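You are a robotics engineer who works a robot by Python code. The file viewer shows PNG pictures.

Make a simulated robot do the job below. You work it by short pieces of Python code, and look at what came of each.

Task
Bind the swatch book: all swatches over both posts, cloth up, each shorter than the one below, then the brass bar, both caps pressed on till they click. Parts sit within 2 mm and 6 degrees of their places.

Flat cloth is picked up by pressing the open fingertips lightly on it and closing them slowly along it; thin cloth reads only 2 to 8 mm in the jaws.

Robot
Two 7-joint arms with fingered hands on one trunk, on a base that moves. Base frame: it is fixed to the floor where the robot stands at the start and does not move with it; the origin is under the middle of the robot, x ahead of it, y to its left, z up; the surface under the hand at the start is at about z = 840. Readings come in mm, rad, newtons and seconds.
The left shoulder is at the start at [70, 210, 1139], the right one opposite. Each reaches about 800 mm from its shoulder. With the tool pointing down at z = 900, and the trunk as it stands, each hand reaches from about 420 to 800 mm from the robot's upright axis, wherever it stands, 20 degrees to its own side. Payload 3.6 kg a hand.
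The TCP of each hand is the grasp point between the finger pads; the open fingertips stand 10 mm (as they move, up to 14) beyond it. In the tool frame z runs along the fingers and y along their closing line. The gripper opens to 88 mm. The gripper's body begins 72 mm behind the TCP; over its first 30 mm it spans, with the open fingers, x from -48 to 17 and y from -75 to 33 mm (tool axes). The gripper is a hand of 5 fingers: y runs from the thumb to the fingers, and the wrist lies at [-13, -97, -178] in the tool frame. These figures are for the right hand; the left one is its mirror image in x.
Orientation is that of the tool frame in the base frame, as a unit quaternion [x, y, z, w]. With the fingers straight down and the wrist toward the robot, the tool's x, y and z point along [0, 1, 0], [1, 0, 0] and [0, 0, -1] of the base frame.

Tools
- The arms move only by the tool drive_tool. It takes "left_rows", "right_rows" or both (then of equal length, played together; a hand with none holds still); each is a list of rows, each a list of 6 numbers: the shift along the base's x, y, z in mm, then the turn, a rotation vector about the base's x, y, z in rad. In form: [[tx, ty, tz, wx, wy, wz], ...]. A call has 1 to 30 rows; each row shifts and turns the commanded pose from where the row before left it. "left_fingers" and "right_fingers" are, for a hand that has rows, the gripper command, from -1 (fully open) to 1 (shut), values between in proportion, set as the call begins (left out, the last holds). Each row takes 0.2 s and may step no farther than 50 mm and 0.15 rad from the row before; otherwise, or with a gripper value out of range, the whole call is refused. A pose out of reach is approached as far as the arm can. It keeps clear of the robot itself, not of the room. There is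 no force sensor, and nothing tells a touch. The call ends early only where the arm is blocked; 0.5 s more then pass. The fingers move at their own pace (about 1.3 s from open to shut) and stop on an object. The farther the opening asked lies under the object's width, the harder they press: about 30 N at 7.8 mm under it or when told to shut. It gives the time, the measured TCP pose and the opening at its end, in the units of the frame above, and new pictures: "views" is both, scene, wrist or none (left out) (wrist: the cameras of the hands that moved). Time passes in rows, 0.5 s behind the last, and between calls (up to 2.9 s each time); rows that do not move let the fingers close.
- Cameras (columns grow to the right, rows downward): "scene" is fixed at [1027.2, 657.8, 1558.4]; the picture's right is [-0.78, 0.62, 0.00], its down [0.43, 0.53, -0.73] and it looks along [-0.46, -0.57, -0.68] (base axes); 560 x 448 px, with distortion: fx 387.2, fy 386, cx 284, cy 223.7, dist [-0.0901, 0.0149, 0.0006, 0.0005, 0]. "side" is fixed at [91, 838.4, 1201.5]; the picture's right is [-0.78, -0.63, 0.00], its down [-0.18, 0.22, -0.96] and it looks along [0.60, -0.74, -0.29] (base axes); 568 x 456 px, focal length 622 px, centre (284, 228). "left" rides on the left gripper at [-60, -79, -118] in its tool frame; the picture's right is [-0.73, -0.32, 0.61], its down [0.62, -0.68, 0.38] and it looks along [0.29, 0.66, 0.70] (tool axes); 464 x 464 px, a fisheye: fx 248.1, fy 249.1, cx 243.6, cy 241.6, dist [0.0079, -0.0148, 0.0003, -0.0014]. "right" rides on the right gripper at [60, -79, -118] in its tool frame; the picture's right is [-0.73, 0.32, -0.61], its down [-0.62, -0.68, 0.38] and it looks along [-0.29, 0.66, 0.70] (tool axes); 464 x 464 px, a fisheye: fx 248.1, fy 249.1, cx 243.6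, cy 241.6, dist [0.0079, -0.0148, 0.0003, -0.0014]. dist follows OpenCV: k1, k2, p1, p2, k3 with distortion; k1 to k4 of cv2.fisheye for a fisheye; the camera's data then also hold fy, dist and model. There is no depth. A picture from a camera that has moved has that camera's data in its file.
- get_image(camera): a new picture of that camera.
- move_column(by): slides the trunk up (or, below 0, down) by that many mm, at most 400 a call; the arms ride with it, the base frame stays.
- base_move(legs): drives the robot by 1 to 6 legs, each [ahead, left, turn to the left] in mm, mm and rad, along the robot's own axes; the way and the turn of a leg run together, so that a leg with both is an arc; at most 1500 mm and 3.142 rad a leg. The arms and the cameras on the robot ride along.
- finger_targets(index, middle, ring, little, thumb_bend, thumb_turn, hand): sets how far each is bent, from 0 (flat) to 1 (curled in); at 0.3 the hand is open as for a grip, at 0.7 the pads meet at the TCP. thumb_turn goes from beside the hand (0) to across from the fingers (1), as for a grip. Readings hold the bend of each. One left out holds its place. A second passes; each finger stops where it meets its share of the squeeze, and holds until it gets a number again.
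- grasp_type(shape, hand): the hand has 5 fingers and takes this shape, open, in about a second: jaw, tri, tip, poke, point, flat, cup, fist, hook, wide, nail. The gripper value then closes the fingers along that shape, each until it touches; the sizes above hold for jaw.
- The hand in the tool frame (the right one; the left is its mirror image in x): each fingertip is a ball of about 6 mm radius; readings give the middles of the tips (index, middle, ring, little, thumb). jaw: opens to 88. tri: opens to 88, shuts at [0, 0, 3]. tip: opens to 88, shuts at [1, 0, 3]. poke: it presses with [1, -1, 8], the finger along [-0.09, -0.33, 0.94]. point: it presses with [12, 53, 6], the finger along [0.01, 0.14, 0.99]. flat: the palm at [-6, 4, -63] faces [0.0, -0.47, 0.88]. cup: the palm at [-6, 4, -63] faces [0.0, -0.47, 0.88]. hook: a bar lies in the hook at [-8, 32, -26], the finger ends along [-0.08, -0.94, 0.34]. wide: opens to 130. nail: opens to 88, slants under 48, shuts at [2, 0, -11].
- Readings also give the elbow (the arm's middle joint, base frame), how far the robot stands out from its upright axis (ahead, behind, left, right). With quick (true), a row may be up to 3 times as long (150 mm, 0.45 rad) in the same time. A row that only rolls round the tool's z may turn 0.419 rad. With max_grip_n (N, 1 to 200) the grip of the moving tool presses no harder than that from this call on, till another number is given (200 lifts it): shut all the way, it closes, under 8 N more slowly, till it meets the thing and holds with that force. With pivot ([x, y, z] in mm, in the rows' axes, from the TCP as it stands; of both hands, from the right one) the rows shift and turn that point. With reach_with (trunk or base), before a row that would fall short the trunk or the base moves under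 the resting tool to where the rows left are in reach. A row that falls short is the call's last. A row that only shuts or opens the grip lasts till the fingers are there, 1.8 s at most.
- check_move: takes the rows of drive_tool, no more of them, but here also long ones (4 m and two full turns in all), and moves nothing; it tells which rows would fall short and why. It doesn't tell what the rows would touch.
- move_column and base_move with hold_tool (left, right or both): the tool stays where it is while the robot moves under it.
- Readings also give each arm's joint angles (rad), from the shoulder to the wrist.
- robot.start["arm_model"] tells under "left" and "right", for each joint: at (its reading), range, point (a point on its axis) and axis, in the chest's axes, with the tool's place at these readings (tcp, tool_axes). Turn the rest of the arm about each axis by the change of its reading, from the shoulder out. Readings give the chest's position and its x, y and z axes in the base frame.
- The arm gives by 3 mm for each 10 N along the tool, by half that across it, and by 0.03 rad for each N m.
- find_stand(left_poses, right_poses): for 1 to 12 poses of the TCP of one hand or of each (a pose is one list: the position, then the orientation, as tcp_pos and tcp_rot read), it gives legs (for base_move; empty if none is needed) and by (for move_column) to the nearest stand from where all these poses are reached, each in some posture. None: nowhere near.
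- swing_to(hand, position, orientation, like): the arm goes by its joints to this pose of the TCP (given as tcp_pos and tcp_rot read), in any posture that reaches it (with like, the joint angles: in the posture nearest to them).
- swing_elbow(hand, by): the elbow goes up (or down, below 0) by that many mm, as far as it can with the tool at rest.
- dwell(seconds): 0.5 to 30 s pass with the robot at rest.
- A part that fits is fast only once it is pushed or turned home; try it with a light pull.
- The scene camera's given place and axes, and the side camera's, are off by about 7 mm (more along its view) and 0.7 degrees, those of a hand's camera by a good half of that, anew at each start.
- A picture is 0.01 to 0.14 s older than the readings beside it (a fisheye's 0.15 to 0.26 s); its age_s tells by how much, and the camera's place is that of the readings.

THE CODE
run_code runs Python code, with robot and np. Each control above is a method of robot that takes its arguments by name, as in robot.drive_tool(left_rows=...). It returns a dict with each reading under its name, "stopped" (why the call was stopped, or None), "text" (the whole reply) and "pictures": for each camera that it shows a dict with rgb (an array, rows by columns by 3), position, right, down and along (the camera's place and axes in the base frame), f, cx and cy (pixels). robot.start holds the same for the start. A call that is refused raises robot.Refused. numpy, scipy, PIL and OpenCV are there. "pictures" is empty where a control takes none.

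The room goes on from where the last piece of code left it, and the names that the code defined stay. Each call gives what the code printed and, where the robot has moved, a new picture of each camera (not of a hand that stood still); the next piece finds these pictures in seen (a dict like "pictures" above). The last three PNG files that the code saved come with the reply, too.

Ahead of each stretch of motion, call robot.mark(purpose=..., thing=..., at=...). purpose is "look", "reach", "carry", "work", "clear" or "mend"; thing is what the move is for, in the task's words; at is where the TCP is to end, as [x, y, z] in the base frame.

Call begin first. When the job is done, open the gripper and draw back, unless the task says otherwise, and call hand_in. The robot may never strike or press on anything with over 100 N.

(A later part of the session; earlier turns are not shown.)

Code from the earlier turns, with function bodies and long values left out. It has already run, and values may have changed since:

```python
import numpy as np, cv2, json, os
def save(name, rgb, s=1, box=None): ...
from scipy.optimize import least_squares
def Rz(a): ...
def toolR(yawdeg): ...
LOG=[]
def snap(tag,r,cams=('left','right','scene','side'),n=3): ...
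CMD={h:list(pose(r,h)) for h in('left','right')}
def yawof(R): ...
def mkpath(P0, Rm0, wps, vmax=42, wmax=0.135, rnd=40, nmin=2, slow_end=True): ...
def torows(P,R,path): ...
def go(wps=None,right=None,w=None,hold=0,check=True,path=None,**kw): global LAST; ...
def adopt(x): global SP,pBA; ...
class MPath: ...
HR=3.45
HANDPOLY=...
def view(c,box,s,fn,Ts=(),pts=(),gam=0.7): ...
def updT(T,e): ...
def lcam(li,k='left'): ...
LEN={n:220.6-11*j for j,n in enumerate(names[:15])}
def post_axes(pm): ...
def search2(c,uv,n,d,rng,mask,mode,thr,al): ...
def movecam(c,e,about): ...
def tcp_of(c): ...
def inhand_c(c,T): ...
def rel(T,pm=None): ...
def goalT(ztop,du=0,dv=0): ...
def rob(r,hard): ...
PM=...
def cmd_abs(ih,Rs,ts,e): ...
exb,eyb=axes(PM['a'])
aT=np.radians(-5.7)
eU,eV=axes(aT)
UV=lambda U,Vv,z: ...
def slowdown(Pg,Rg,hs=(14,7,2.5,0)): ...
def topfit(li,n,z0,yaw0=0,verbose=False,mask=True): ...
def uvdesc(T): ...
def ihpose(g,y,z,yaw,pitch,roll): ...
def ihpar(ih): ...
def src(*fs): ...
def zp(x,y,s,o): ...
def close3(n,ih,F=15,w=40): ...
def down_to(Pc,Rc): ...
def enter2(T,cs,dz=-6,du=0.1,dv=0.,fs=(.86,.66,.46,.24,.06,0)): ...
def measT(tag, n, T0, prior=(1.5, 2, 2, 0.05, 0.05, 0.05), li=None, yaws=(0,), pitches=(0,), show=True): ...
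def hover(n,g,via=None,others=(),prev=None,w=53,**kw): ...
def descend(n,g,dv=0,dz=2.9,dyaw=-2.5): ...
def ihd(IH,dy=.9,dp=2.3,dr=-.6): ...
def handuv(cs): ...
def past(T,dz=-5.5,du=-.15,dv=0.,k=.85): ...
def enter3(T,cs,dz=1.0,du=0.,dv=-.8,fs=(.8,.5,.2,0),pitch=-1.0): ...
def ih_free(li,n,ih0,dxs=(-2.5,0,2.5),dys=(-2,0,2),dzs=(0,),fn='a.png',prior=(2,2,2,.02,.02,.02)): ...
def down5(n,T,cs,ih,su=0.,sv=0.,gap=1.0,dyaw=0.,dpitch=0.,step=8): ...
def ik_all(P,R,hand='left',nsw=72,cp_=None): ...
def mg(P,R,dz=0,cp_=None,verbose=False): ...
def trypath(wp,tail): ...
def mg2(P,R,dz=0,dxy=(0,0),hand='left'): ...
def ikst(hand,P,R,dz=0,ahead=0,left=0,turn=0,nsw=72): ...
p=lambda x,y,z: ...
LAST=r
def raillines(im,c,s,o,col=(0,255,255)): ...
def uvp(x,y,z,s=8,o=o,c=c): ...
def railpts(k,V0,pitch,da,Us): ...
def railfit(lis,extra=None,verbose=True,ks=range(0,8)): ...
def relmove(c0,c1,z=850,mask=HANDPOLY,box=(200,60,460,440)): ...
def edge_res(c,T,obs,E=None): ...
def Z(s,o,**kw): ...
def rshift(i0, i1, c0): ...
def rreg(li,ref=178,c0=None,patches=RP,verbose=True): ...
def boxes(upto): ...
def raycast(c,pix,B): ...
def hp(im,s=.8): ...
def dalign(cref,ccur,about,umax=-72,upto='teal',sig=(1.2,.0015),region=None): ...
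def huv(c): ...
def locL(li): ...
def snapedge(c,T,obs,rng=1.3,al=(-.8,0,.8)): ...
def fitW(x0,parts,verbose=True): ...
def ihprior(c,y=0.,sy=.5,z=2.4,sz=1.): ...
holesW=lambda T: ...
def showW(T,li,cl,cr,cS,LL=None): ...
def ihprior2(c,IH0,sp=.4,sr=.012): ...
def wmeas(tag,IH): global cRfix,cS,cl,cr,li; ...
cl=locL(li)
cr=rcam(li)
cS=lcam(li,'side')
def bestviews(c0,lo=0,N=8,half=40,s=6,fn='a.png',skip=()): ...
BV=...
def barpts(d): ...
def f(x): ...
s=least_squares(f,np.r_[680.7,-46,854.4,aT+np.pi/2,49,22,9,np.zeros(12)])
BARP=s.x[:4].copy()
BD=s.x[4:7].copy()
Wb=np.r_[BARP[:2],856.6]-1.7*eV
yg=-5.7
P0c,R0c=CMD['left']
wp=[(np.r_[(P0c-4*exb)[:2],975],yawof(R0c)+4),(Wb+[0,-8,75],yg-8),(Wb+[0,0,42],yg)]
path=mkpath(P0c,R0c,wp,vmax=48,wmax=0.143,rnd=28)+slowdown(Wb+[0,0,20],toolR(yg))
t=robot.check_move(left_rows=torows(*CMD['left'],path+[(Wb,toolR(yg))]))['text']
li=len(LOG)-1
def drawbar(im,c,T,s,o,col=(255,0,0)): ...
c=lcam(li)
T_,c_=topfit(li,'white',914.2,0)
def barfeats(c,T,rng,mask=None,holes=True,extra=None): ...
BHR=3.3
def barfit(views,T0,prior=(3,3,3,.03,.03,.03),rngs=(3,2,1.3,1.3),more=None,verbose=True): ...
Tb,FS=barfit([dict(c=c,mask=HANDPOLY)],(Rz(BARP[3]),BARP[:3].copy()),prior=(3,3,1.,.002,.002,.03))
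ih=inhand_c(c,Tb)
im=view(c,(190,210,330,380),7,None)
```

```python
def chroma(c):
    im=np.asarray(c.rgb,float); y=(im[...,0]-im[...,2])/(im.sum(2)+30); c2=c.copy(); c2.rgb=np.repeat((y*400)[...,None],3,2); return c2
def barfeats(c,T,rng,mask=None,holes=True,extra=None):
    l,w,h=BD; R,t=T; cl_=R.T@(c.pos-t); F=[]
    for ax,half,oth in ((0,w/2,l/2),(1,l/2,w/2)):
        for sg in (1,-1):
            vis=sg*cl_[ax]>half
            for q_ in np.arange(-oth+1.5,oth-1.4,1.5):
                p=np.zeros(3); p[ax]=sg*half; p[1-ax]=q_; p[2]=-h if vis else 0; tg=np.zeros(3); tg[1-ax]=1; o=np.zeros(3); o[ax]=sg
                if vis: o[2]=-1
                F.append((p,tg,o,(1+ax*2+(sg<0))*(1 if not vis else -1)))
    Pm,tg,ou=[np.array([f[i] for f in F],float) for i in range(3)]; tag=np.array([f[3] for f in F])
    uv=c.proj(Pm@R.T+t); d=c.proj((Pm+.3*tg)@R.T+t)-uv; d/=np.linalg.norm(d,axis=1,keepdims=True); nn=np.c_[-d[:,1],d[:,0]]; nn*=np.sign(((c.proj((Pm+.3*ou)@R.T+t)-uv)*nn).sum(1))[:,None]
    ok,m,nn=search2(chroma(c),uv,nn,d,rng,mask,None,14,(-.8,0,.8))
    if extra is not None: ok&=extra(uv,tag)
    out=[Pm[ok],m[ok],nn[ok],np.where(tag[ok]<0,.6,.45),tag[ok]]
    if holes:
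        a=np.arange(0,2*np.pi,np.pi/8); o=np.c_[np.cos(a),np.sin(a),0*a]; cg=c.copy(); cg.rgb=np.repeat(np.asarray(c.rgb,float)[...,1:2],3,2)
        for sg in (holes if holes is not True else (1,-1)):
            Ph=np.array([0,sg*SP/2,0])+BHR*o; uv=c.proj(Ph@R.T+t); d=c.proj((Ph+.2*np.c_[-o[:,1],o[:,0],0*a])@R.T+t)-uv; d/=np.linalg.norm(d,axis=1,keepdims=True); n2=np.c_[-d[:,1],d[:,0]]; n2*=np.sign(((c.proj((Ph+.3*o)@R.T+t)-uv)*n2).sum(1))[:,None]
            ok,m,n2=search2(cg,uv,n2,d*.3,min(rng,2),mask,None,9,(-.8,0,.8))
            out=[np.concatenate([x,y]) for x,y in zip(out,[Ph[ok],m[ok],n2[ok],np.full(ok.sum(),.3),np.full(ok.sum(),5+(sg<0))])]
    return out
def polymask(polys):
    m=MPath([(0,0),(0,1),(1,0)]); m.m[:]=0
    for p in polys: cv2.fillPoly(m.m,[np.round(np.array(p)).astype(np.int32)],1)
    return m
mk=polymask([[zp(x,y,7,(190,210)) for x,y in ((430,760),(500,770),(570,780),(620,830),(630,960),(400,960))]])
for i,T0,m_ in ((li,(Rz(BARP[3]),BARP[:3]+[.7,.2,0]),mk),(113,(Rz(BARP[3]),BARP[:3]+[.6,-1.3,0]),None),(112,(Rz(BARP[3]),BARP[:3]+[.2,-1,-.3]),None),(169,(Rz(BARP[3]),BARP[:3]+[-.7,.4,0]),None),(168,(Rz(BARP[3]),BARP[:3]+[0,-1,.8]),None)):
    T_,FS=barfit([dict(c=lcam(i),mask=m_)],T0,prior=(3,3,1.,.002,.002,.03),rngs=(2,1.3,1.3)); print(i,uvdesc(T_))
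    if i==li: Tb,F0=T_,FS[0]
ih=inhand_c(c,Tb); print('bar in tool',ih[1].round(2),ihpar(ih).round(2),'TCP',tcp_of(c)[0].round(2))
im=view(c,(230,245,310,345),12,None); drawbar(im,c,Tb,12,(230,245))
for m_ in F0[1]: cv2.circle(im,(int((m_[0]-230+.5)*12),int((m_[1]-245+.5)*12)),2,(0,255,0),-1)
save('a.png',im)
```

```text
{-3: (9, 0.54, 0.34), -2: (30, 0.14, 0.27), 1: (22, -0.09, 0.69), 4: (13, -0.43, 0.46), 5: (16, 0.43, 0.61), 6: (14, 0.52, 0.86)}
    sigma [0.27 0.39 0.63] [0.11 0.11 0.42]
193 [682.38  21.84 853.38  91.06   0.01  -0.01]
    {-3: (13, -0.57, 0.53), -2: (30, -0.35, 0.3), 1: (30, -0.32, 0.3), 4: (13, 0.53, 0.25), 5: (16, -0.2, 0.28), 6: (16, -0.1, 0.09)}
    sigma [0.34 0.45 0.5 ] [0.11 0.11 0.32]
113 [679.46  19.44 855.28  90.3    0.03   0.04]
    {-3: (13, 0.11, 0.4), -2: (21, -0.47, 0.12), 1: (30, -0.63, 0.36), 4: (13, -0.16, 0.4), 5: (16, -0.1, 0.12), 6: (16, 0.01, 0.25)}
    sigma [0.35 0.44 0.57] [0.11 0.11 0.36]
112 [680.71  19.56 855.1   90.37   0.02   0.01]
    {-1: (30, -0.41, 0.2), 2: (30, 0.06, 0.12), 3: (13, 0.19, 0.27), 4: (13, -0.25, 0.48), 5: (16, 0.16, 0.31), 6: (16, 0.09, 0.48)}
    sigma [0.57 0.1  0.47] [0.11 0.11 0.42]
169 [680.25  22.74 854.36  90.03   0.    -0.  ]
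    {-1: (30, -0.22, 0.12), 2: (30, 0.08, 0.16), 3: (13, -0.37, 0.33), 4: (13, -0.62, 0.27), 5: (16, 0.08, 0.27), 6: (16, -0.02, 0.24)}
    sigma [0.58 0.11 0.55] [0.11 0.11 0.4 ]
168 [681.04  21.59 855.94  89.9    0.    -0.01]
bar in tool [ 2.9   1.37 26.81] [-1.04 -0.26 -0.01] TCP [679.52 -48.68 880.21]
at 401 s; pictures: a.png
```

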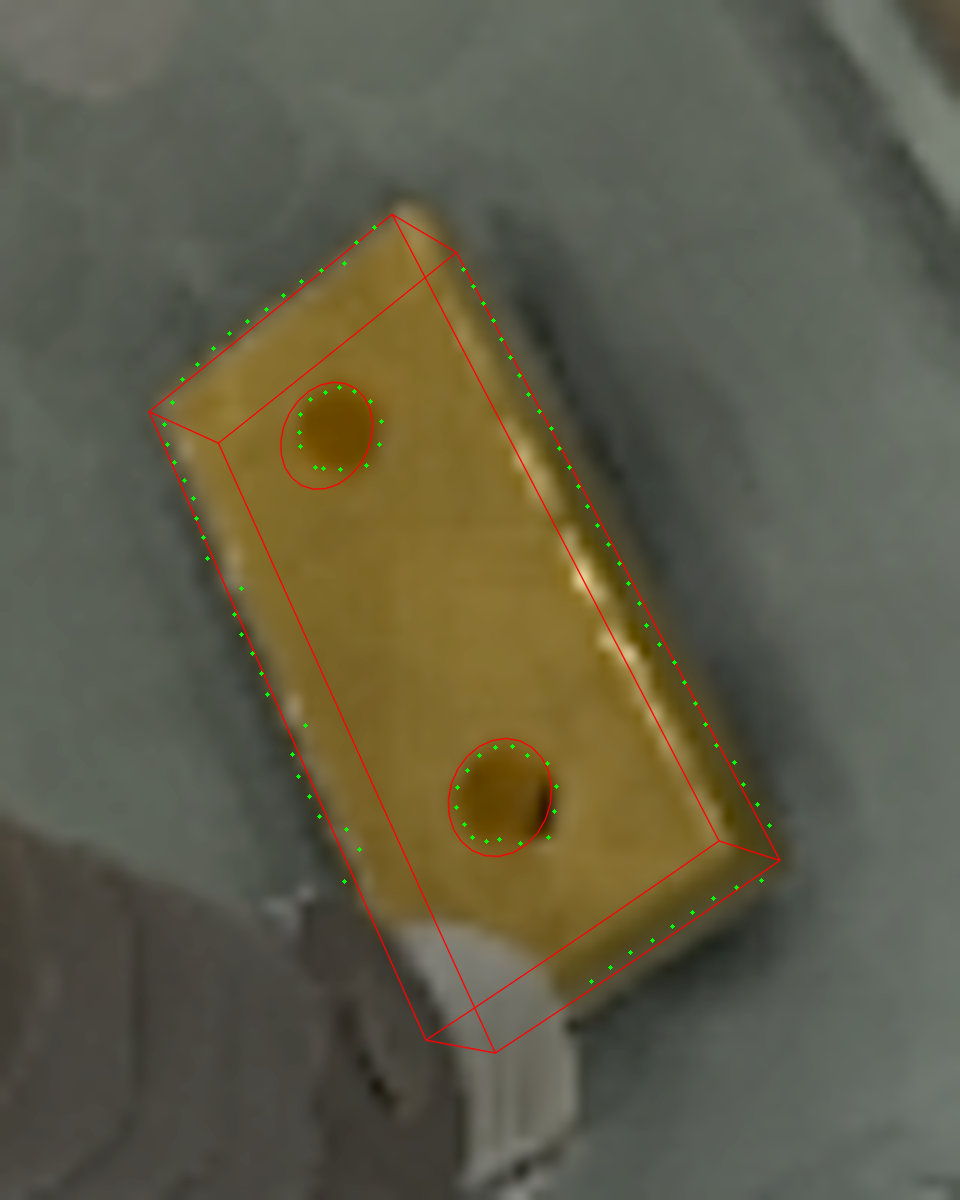

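```python
P0c,R0c=CMD['left']; Pc=P0c+1.1*eV+.7*eU; Pc[2]=855.0
down_to(Pc,R0c); snap('at_bar',LAST,('left','side')); li=len(LOG)-1; c=lcam(li)
im=view(c,(190,210,310,370),8,None); drawbar(im,c,(Rz(BARP[3]),UV(681.6,21.6,854.2)),8,(190,210)); s_=view(lcam(li,'side'),(305,205,375,275),14,None)
save('a.png',im); save('b.png',s_); print(tcp_of(c)[0], LAST['left_fingertips'])
```

```text
t=402.1 left pos [679.2 -45.3 856.8] cmd [680.22 -47.11 855.  ] yaw -5.68/-5.70 zaxis [-0.    -0.003] w 54.9 stopped None
[678.23  -46.083 857.639] [[-4.5, 34.1, 2.8], [8.9, 34.6, 4.3], [23.9, 33.5, 0.0], [34.7, 34.7, -9.4], [0.5, -33.8, 2.7]]
at 402 s; pictures: scene, left, side, a.png, b.png
```

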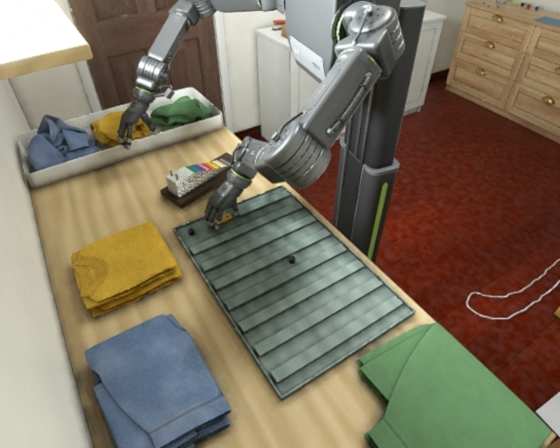

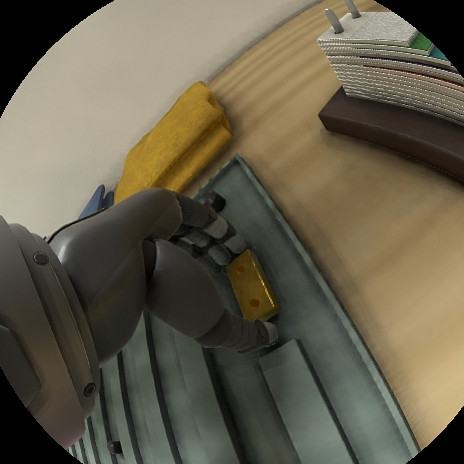

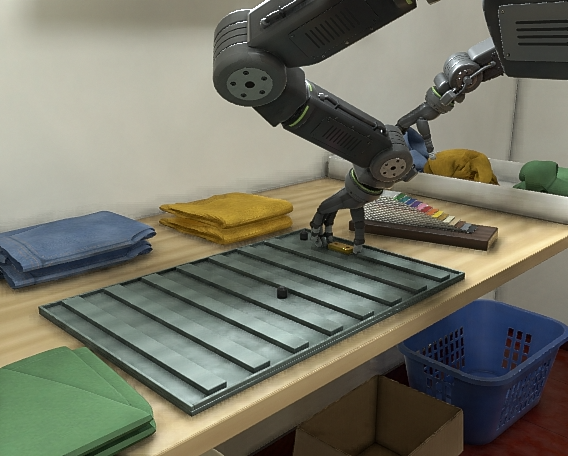

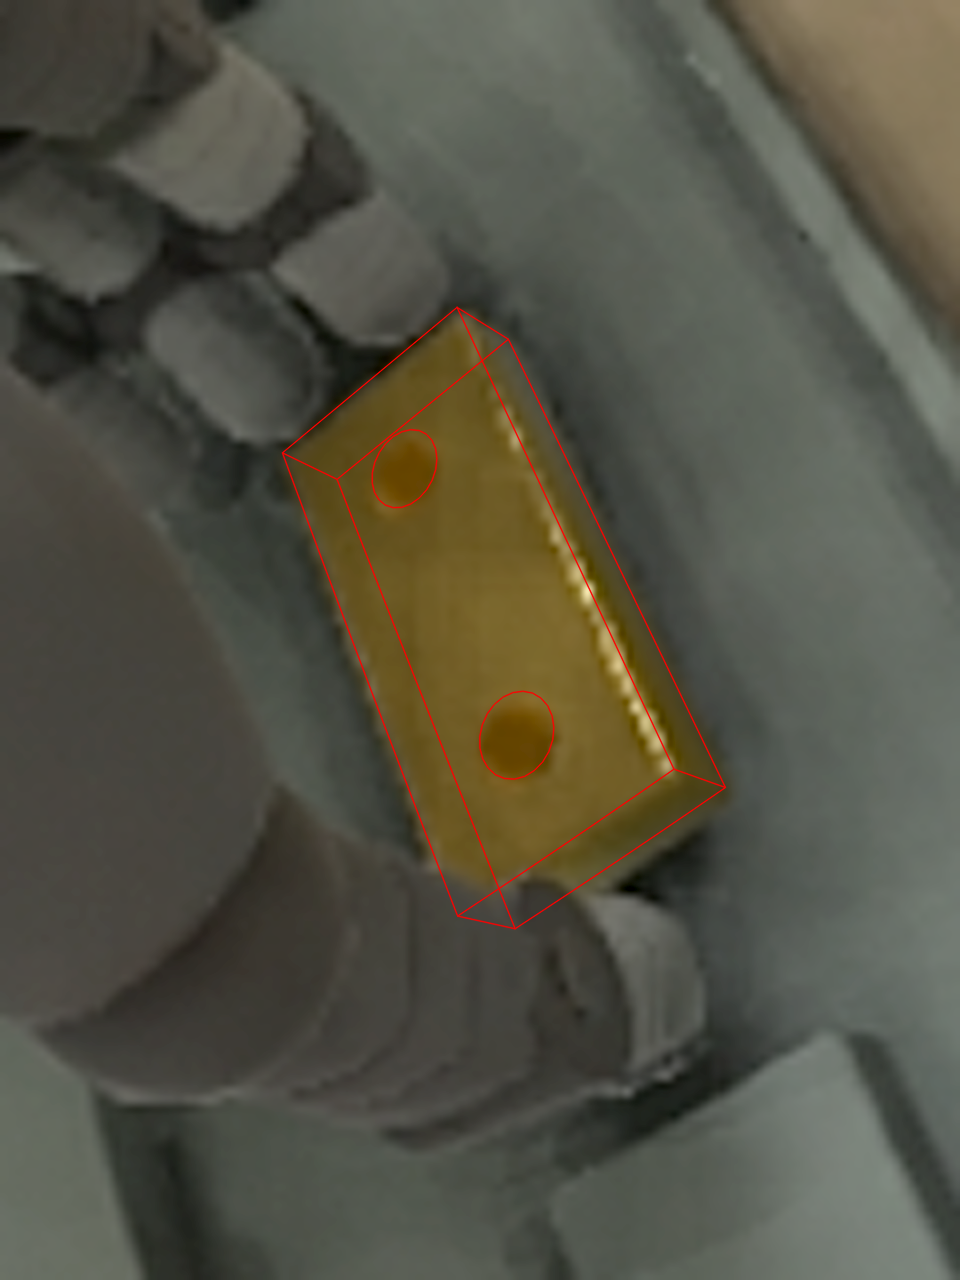

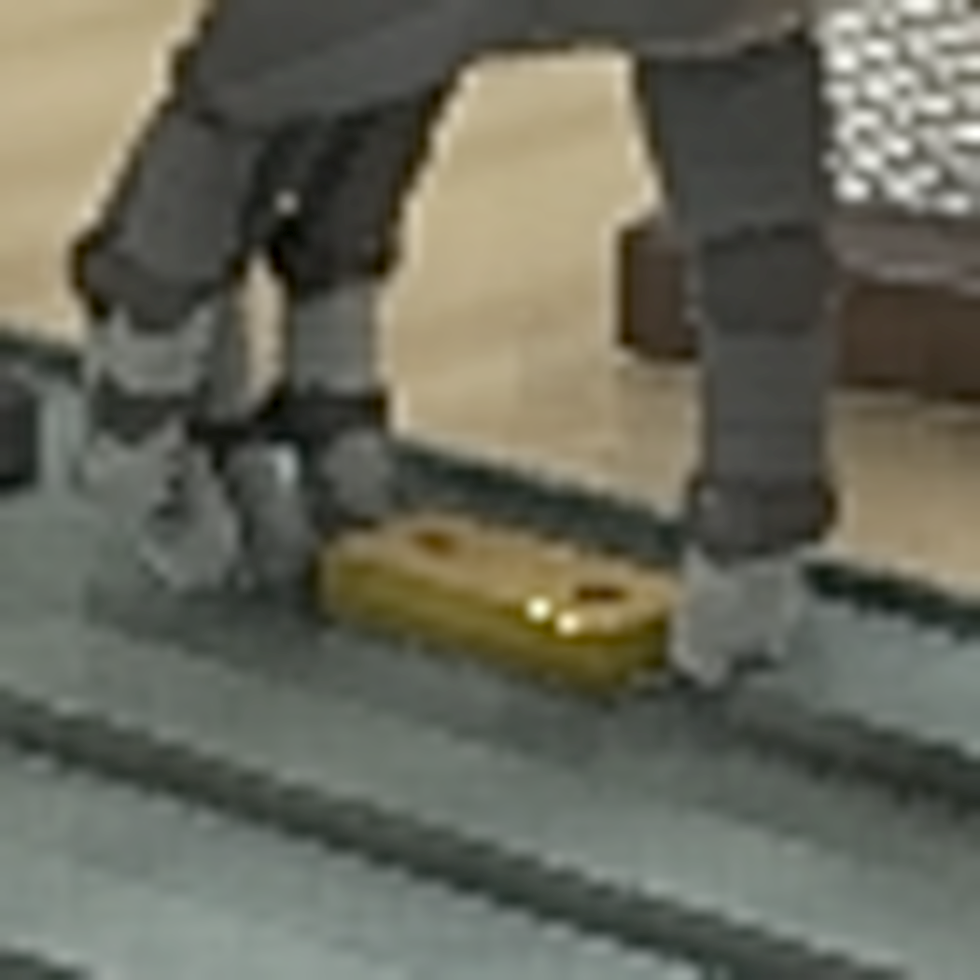

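```python
mkA=polymask([[zp(x,y,8,(190,210)) for x,y in ((280,790),(430,850),(520,870),(620,880),(720,940),(720,1100),(280,1100))]])
VW=[(li,(Rz(BARP[3]),UV(681.2,21.6,854.2)),mkA),(li-1,(Rz(BARP[3]),BARP[:3]+[.7,.2,0]),mk),(113,(Rz(BARP[3]),BARP[:3]+[.6,-1.3,0]),None),(112,(Rz(BARP[3]),BARP[:3]+[.2,-1,-.3]),None),(169,(Rz(BARP[3]),BARP[:3]+[-.7,.4,0]),None),(168,(Rz(BARP[3]),BARP[:3]+[0,-1,.8]),None)]
Ts=[v[1] for v in VW]
for it in range(4):
    FS=[barfeats(lcam(i),T_,1.5 if it else 2,m_) for (i,_,m_),T_ in zip(VW,Ts)]; cams=[lcam(v[0]) for v in VW]
    def f(x):
        r=[]
        for j,F in enumerate(FS):
            Pm=F[0].copy(); e=np.abs(F[4])<5; Pm[e]*=[x[1]/BD[1],x[0]/BD[0],x[2]/BD[2]]; cen=np.c_[0*Pm[~e,0],np.sign(Pm[~e,1])*SP/2,0*Pm[~e,0]]; Pm[~e]=cen+(Pm[~e]-cen)*x[3]/BHR
            T_=updT(Ts[j],np.r_[x[4+4*j:7+4*j],0,0,x[7+4*j]]); r.append(rob(((cams[j].proj(Pm@T_[0].T+T_[1])-F[1])*F[2]).sum(1)/F[3],True)*.7); r.append([(T_[1][2]-854.2)/1.])
        return np.concatenate(r)
    s=least_squares(f,np.r_[BD,BHR,np.zeros(4*len(VW))],x_scale=np.r_[1,1,1,1,np.tile([1,1,1,.02],len(VW))]); x=s.x
    Ts=[updT(Ts[j],np.r_[x[4+4*j:7+4*j],0,0,x[7+4*j]]) for j in range(len(VW))]; BD=x[:3].copy(); BHR=x[3]
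print(BD.round(2),BHR); [print(v[0],uvdesc(T_)) for v,T_ in zip(VW,Ts)]
ih=inhand_c(c,Ts[0]); print('bar in tool',ih[1].round(2),ihpar(ih).round(2))
im=view(c,(215,235,300,335),12,None); drawbar(im,c,Ts[0],12,(215,235))
for m_ in FS[0][1]: cv2.circle(im,(int((m_[0]-215+.5)*12),int((m_[1]-235+.5)*12)),2,(0,255,0),-1)
save('a.png',im)
```

```text
[47.8  21.46  8.05] 3.3287349180499706
194 [681.72  22.18 854.2   92.3    0.     0.  ]
193 [682.8   22.29 852.73  90.78   0.     0.  ]
113 [680.31  20.12 854.36  90.16   0.     0.  ]
112 [681.14  19.93 854.54  90.27   0.     0.  ]
169 [680.2   21.47 853.36  90.08   0.     0.  ]
168 [681.01  20.12 854.63  89.86   0.     0.  ]
bar in tool [0.69 2.27 3.44] [-2.26 -0.27  0.02]
at 402 s; pictures: a.png
```

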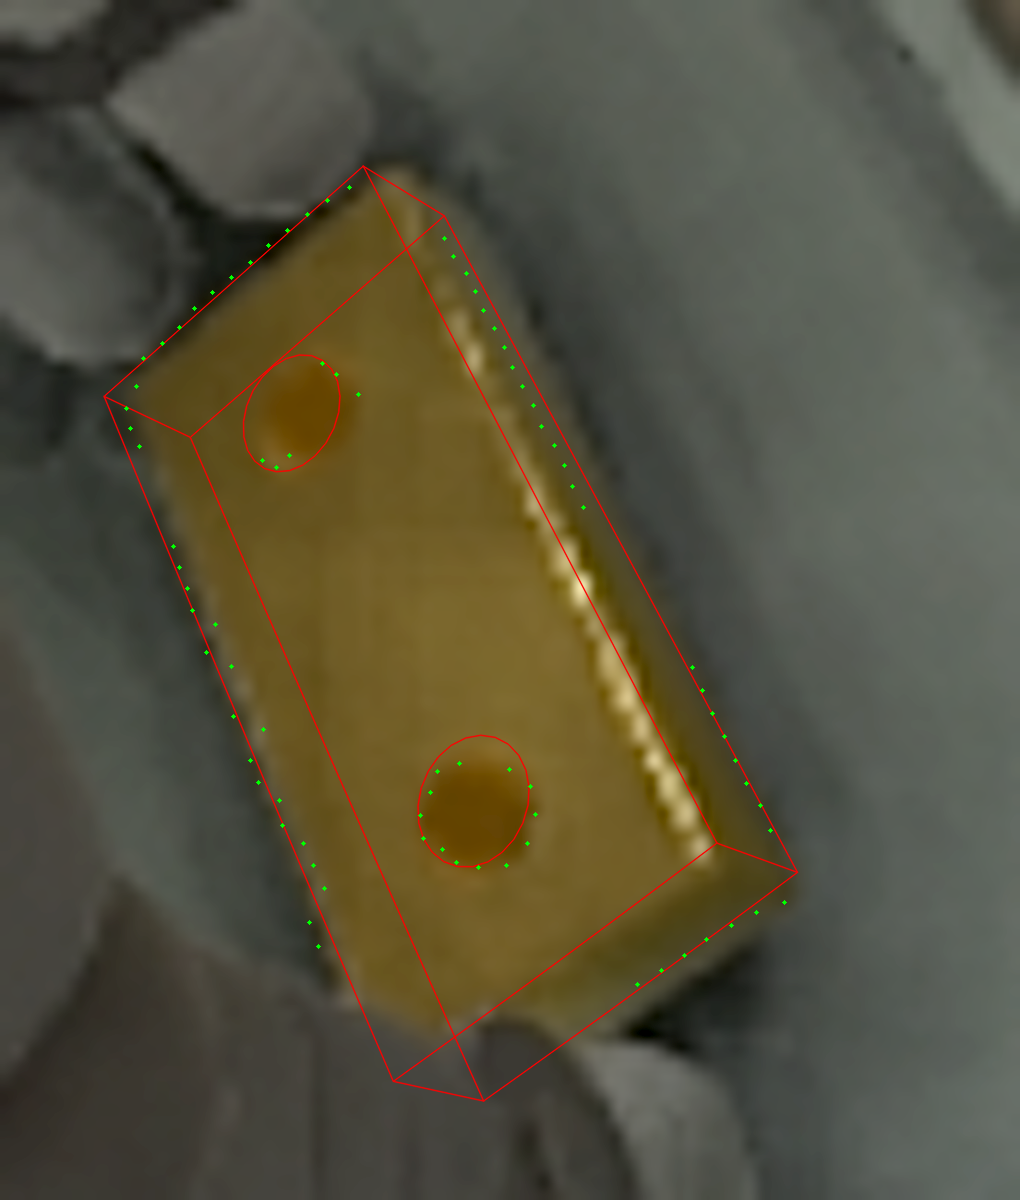

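```python
go([],w=38.5,hold=2,check=False,max_grip_n=15); snap('grip_bar',LAST,('left','side')); li=len(LOG)-1; c=lcam(li); print(LAST['left_fingertips'])
view(c,(210,230,300,335),12,'a.png',gam=.55); view(lcam(li,'side'),(305,205,375,275),14,'b.png');
```

```text
t=403.3 left pos [679.2 -45.3 856.7] cmd [680.22 -47.11 855.  ] yaw -5.68/-5.70 zaxis [ 0.001 -0.004] w 42.0 stopped None
[[-5.7, 29.0, 2.1], [9.0, 29.4, 2.8], [23.1, 22.8, -0.1], [35.3, 24.9, -9.4], [0.3, -26.1, 2.1]]
at 403 s; pictures: scene, left, side, a.png, b.png
```

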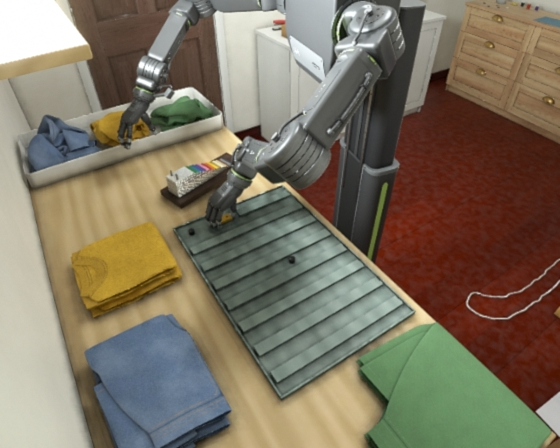

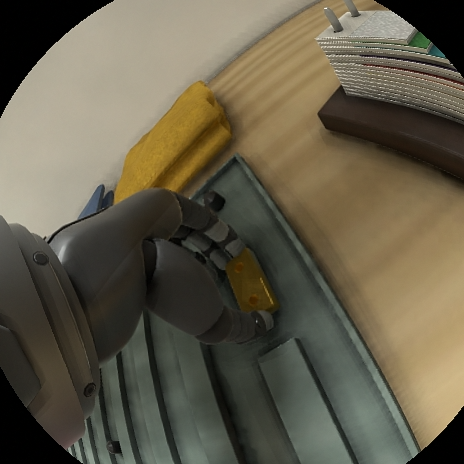

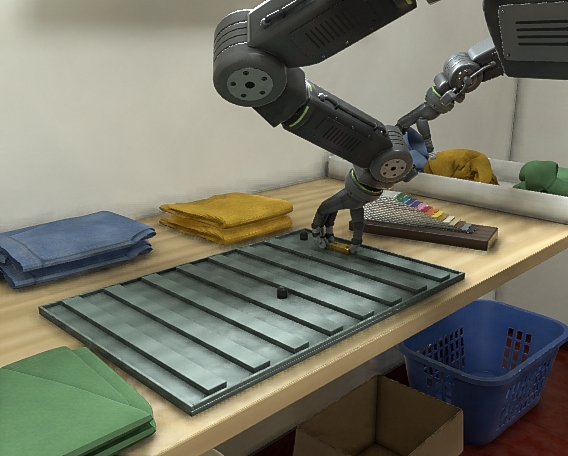

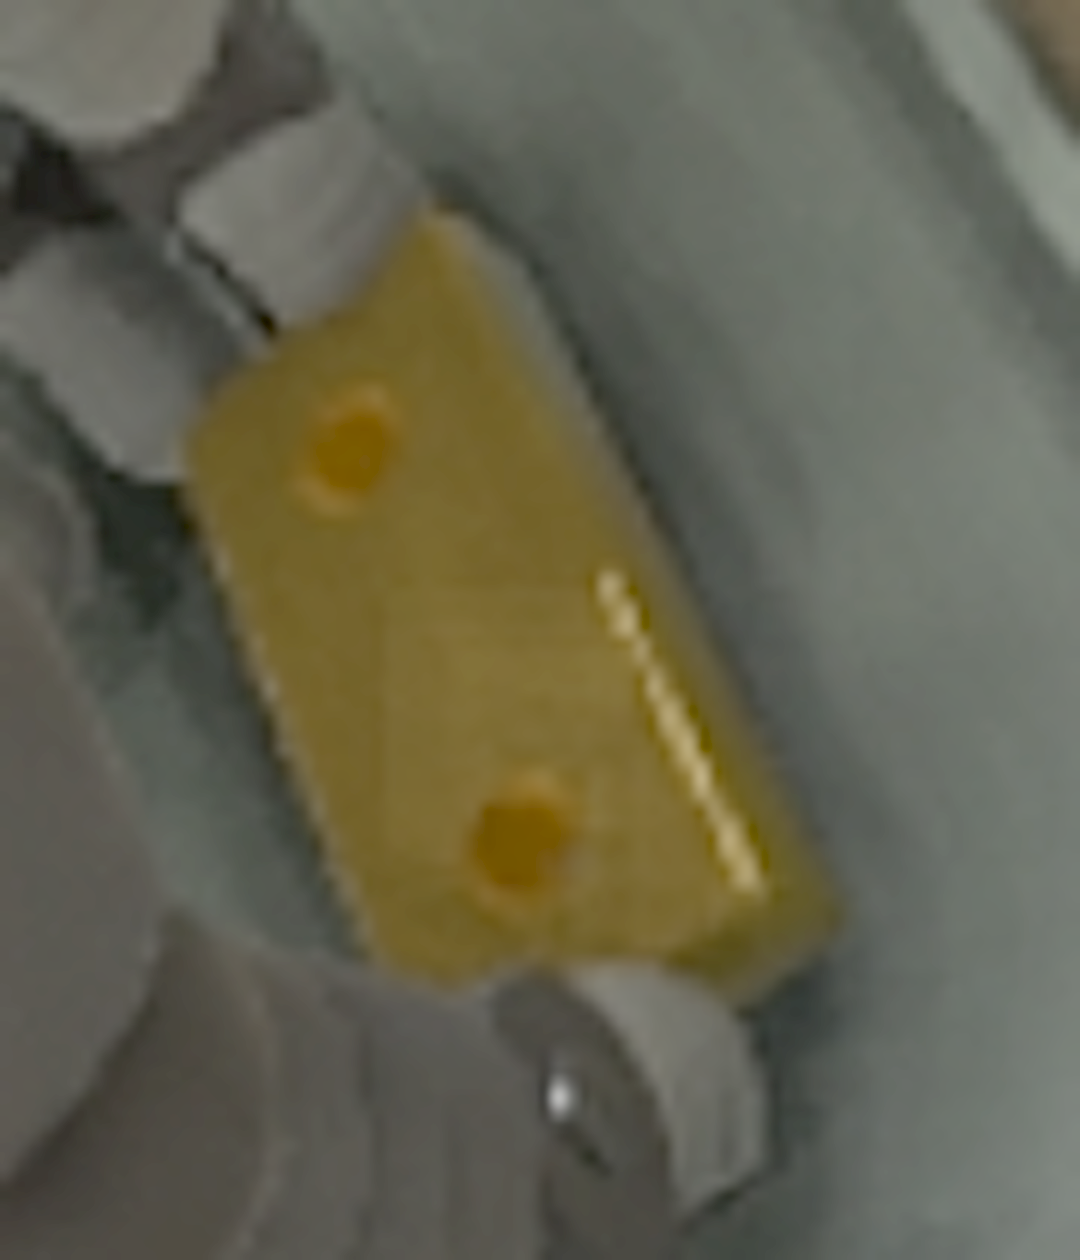

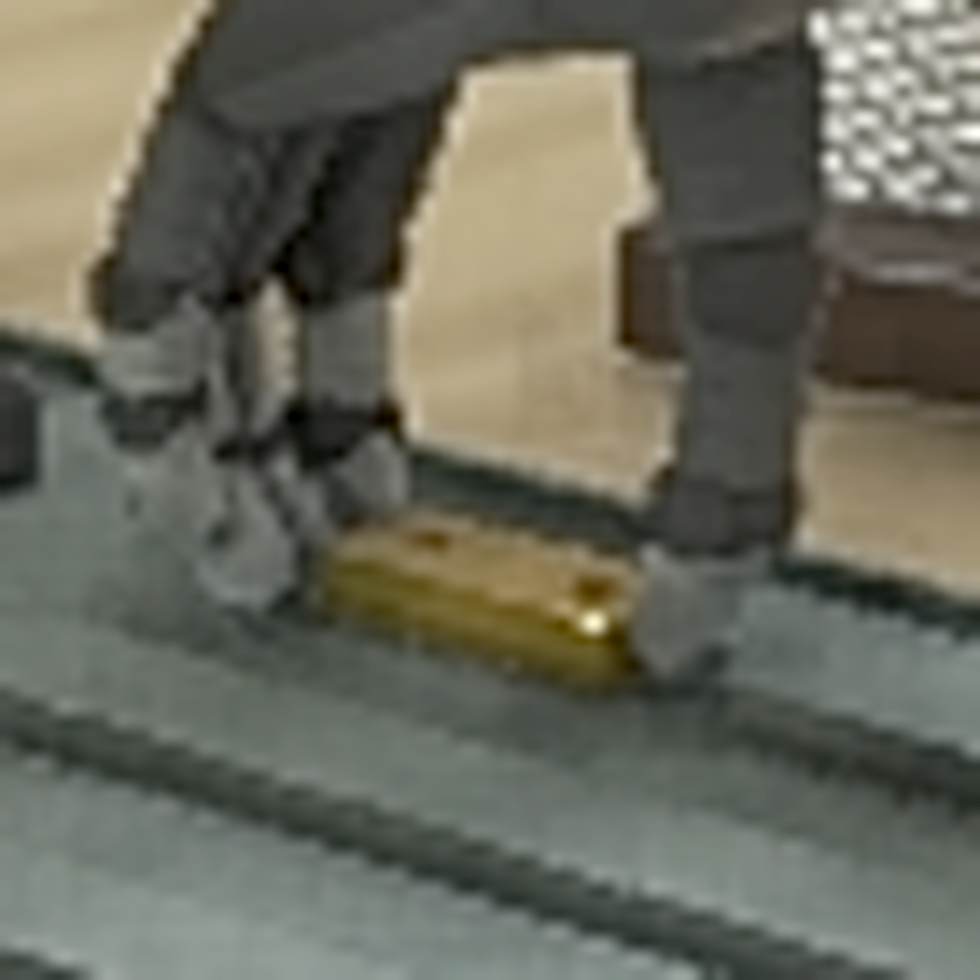

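```python
l_,w_,h_=47.9/2,21.6/2,8.0
BE={'head':([w_,l_,0],[w_,-l_,0]),'tail':([-w_,l_,0],[-w_,-l_,0]),'near':([w_,l_,0],[-w_,l_,0]),'far':([w_,-l_,0],[-w_,-l_,0])}
BE.update({k+'b':tuple([p[0],p[1],-h_] for p in v) for k,v in list(BE.items())})
BE.update({'v_hn':([w_,l_,0],[w_,l_,-h_]),'v_tn':([-w_,l_,0],[-w_,l_,-h_]),'v_tf':([-w_,-l_,0],[-w_,-l_,-h_]),'v_hf':([w_,-l_,0],[w_,-l_,-h_])})
o=(210,230); hb=np.array([zp(520,838,12,o),zp(348,447,12,o)])
ob=Z(12,o,head=[(200,530),(275,720),(355,925)],tailb=[(560,335),(690,600),(830,880)],nearb=[(820,945),(765,995)],far=[(240,372),(400,245)],tail=[(615,580),(757,885)])
P,R=tcp_of(c)
def f(x):
    ih=ihpose(*x); T_=(R@ih[0],P+R@ih[1]); return np.r_[(c.proj(holesW(T_))-hb).ravel()/.3,edge_res(c,T_,ob,BE)/.6,(x[1]-2.4)/.6,(x[2]-3.1)/.8,x[4]/.6,x[5]/.6]
s=least_squares(f,[0,2,3,0,0,0]); print(s.x.round(2),s.fun.round(1),np.sqrt(np.diag(np.linalg.inv(s.jac.T@s.jac))).round(2)); IH=ihpose(*s.x)
im=view(c,(210,230,300,335),12,None,gam=.55); drawbar(im,c,(R@IH[0],P+R@IH[1]),12,o); save('a.png',im)
```

```text
[-0.08  2.8   2.41 -0.79 -0.14  0.5 ] [ 0.5  1.4  1.1  0.5 -0.6 -0.3 -0.2  0.8  0.5  0.5  0.3  1.6  0.8  1.9  0.1 -0.6  0.7 -0.9 -0.2  0.8] [0.26 0.34 0.51 0.45 0.56 0.48]
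at 403 s; pictures: a.png
```

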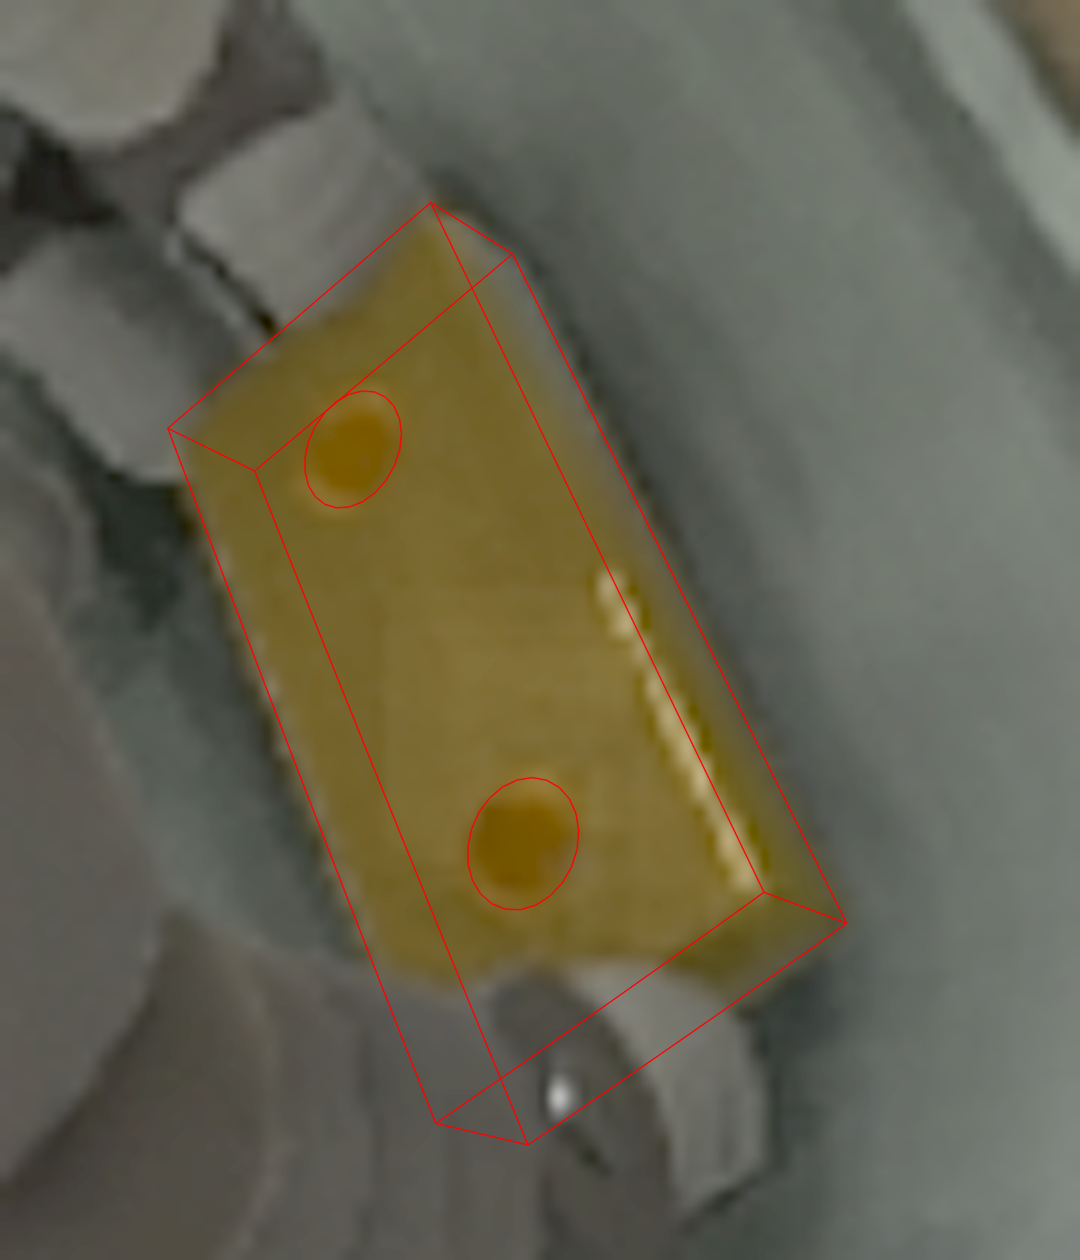

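```python
IHd=ihpose(0,2.5,2.6,-.8,0,0)
Pg,Rg=cmd_abs(IHd,*goalT(PM['zt']+8+9.5),np.array([-.6,0,.3,0,0,0])); P0c,R0c=CMD['left']
wp=[(P0c+[0,-4,75],-11),(Pg+[-2,25,32],yawof(Rg)+5),(Pg+[0,0,20],Rg)]
path=[(P0c+[0,0,7],R0c)]+mkpath(P0c+[0,0,7],R0c,wp,vmax=42,wmax=0.13,rnd=30)+slowdown(Pg,Rg,(13,6.5,2.3,0))
print(np.array([np.r_[p,yawof(R)] for p,R in path]).round(0)); t=robot.check_move(left_rows=torows(*CMD['left'],path)[:30])['text'].split('\n')[0]; print(t)
assert t.startswith('every')
robot.mark(purpose='carry',thing='brass bar onto the posts',at=[float(Pg[0]),float(Pg[1]),925.])
go(path=path,hold=1); T=wmeas('high_bar',IHd); print(LAST['left_fingertips'])
def showB(T,draw=True):
    a=view(cl,(210,230,300,335),9,None,gam=.6); b=view(cr,(10,80,100,185),9,None,gam=.6)
    if draw: drawbar(a,cl,T,9,(210,230)); drawbar(b,cr,T,9,(10,80))
    save('a.png',np.concatenate([a,b],1)); s_=view(cS,(352,160,402,200),25,None,pts=[A+[0,0,PM['zt']] for A in post_axes(PM)],gam=.9)
    if draw: drawbar(s_,cS,T,25,(352,160))
    save('b.png',s_)
showB(T)
```

```text
[[ 680.  -47.  862.   -6.]
 [ 680.  -48.  878.   -7.]
 [ 681.  -52.  913.  -10.]
 [ 685.  -66.  934.  -17.]
 [ 690.  -81.  942.  -24.]
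 [ 694.  -97.  948.  -32.]
 [ 699. -112.  954.  -39.]
 [ 704. -128.  960.  -46.]
 [ 709. -144.  966.  -53.]
 [ 714. -159.  972.  -60.]
 [ 719. -175.  978.  -67.]
 [ 724. -193.  981.  -74.]
 [ 726. -210.  977.  -79.]
 [ 727. -219.  973.  -80.]
 [ 727. -219.  966.  -80.]
 [ 727. -219.  960.  -80.]
 [ 727. -219.  955.  -80.]
 [ 727. -219.  953.  -80.]]
every row is in reach
t=408.4 left pos [ 726.3 -216.5  954.3] cmd [ 726.83 -218.7   953.2 ] yaw -80.13/-80.26 zaxis [-0.006 -0.003] w 40.9 stopped None
hand [  1.11   3.12 954.69] track [0.49 0.73 1.49] reading [ -0.55   5.23 956.29]
if unmoved in hand [ 1.07  0.61 18.7   0.2  -0.26 -0.14]
[[-4.7, 27.8, 3.9], [10.0, 28.0, 4.5], [23.1, 22.1, -0.3], [35.3, 23.2, -10.5], [0.9, -28.0, 3.2]]
at 408 s; pictures: scene, left, side, a.png, b.png
```

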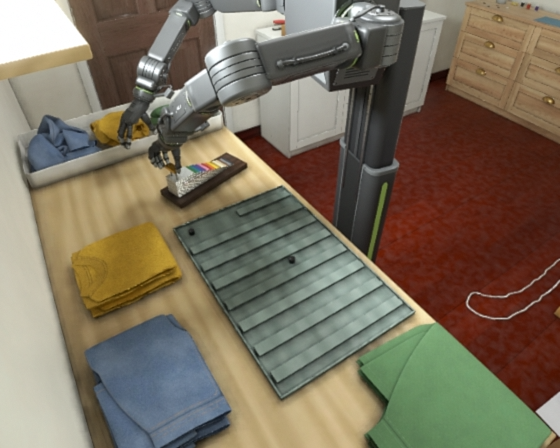

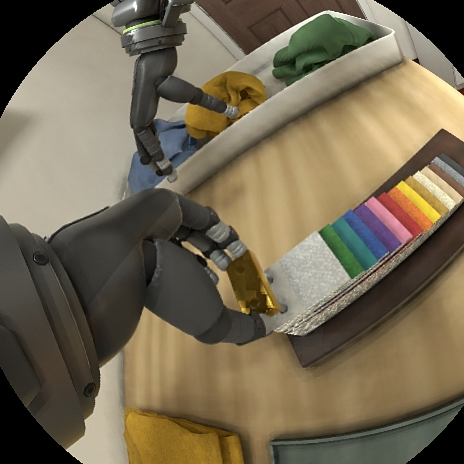

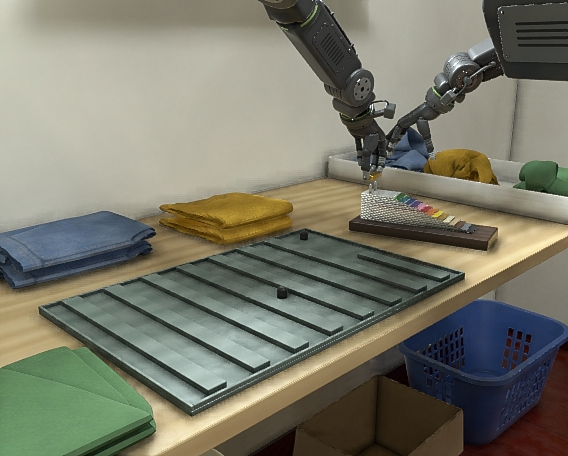

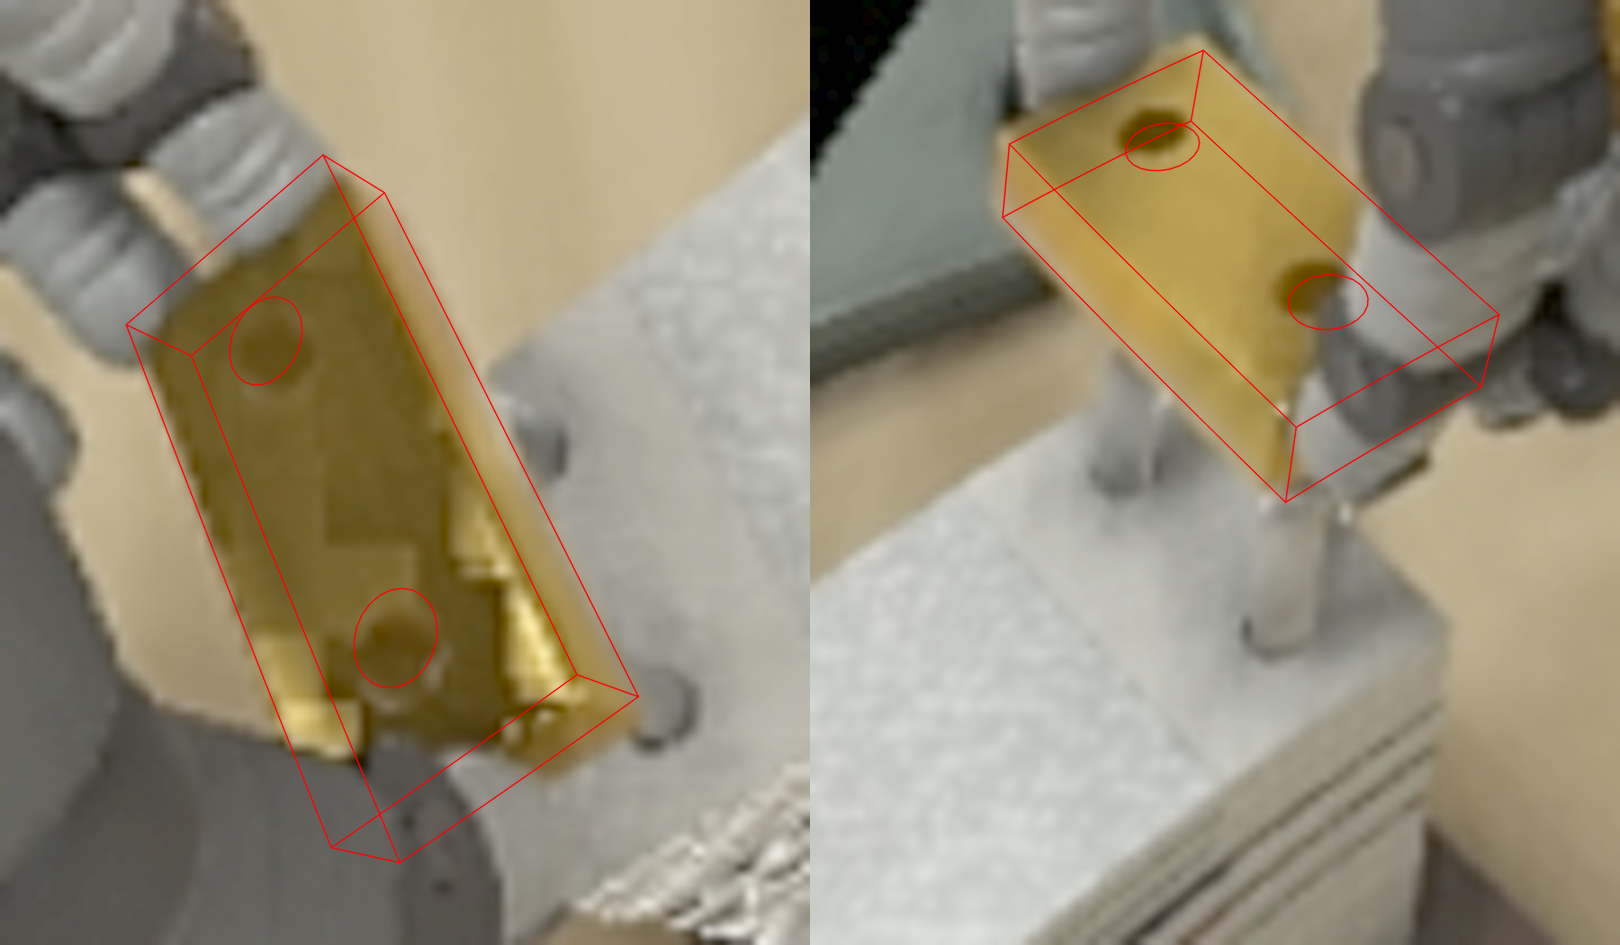

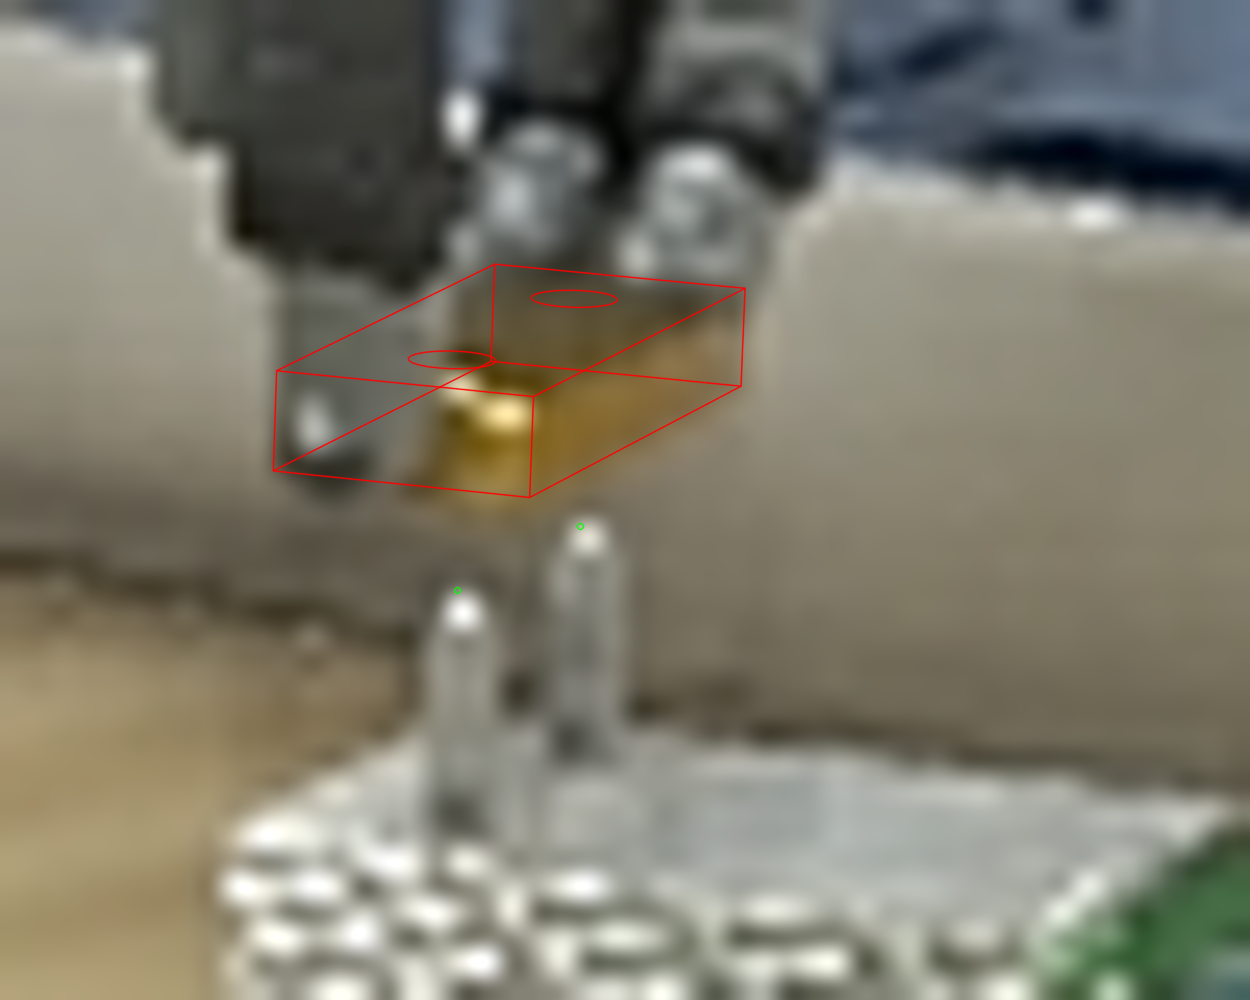

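```python
view(cr,(25,78,95,160),15,'a.png',gam=.8,pts=[A+[0,0,PM['zt']] for A in post_axes(PM)]+[A+[0,0,914.4] for A in post_axes(PM)]); view(cl,(220,243,295,322),15,'b.png',gam=.6,pts=[A+[0,0,914.4] for A in post_axes(PM)]);
```

```text
at 408 s; pictures: a.png, b.png
```

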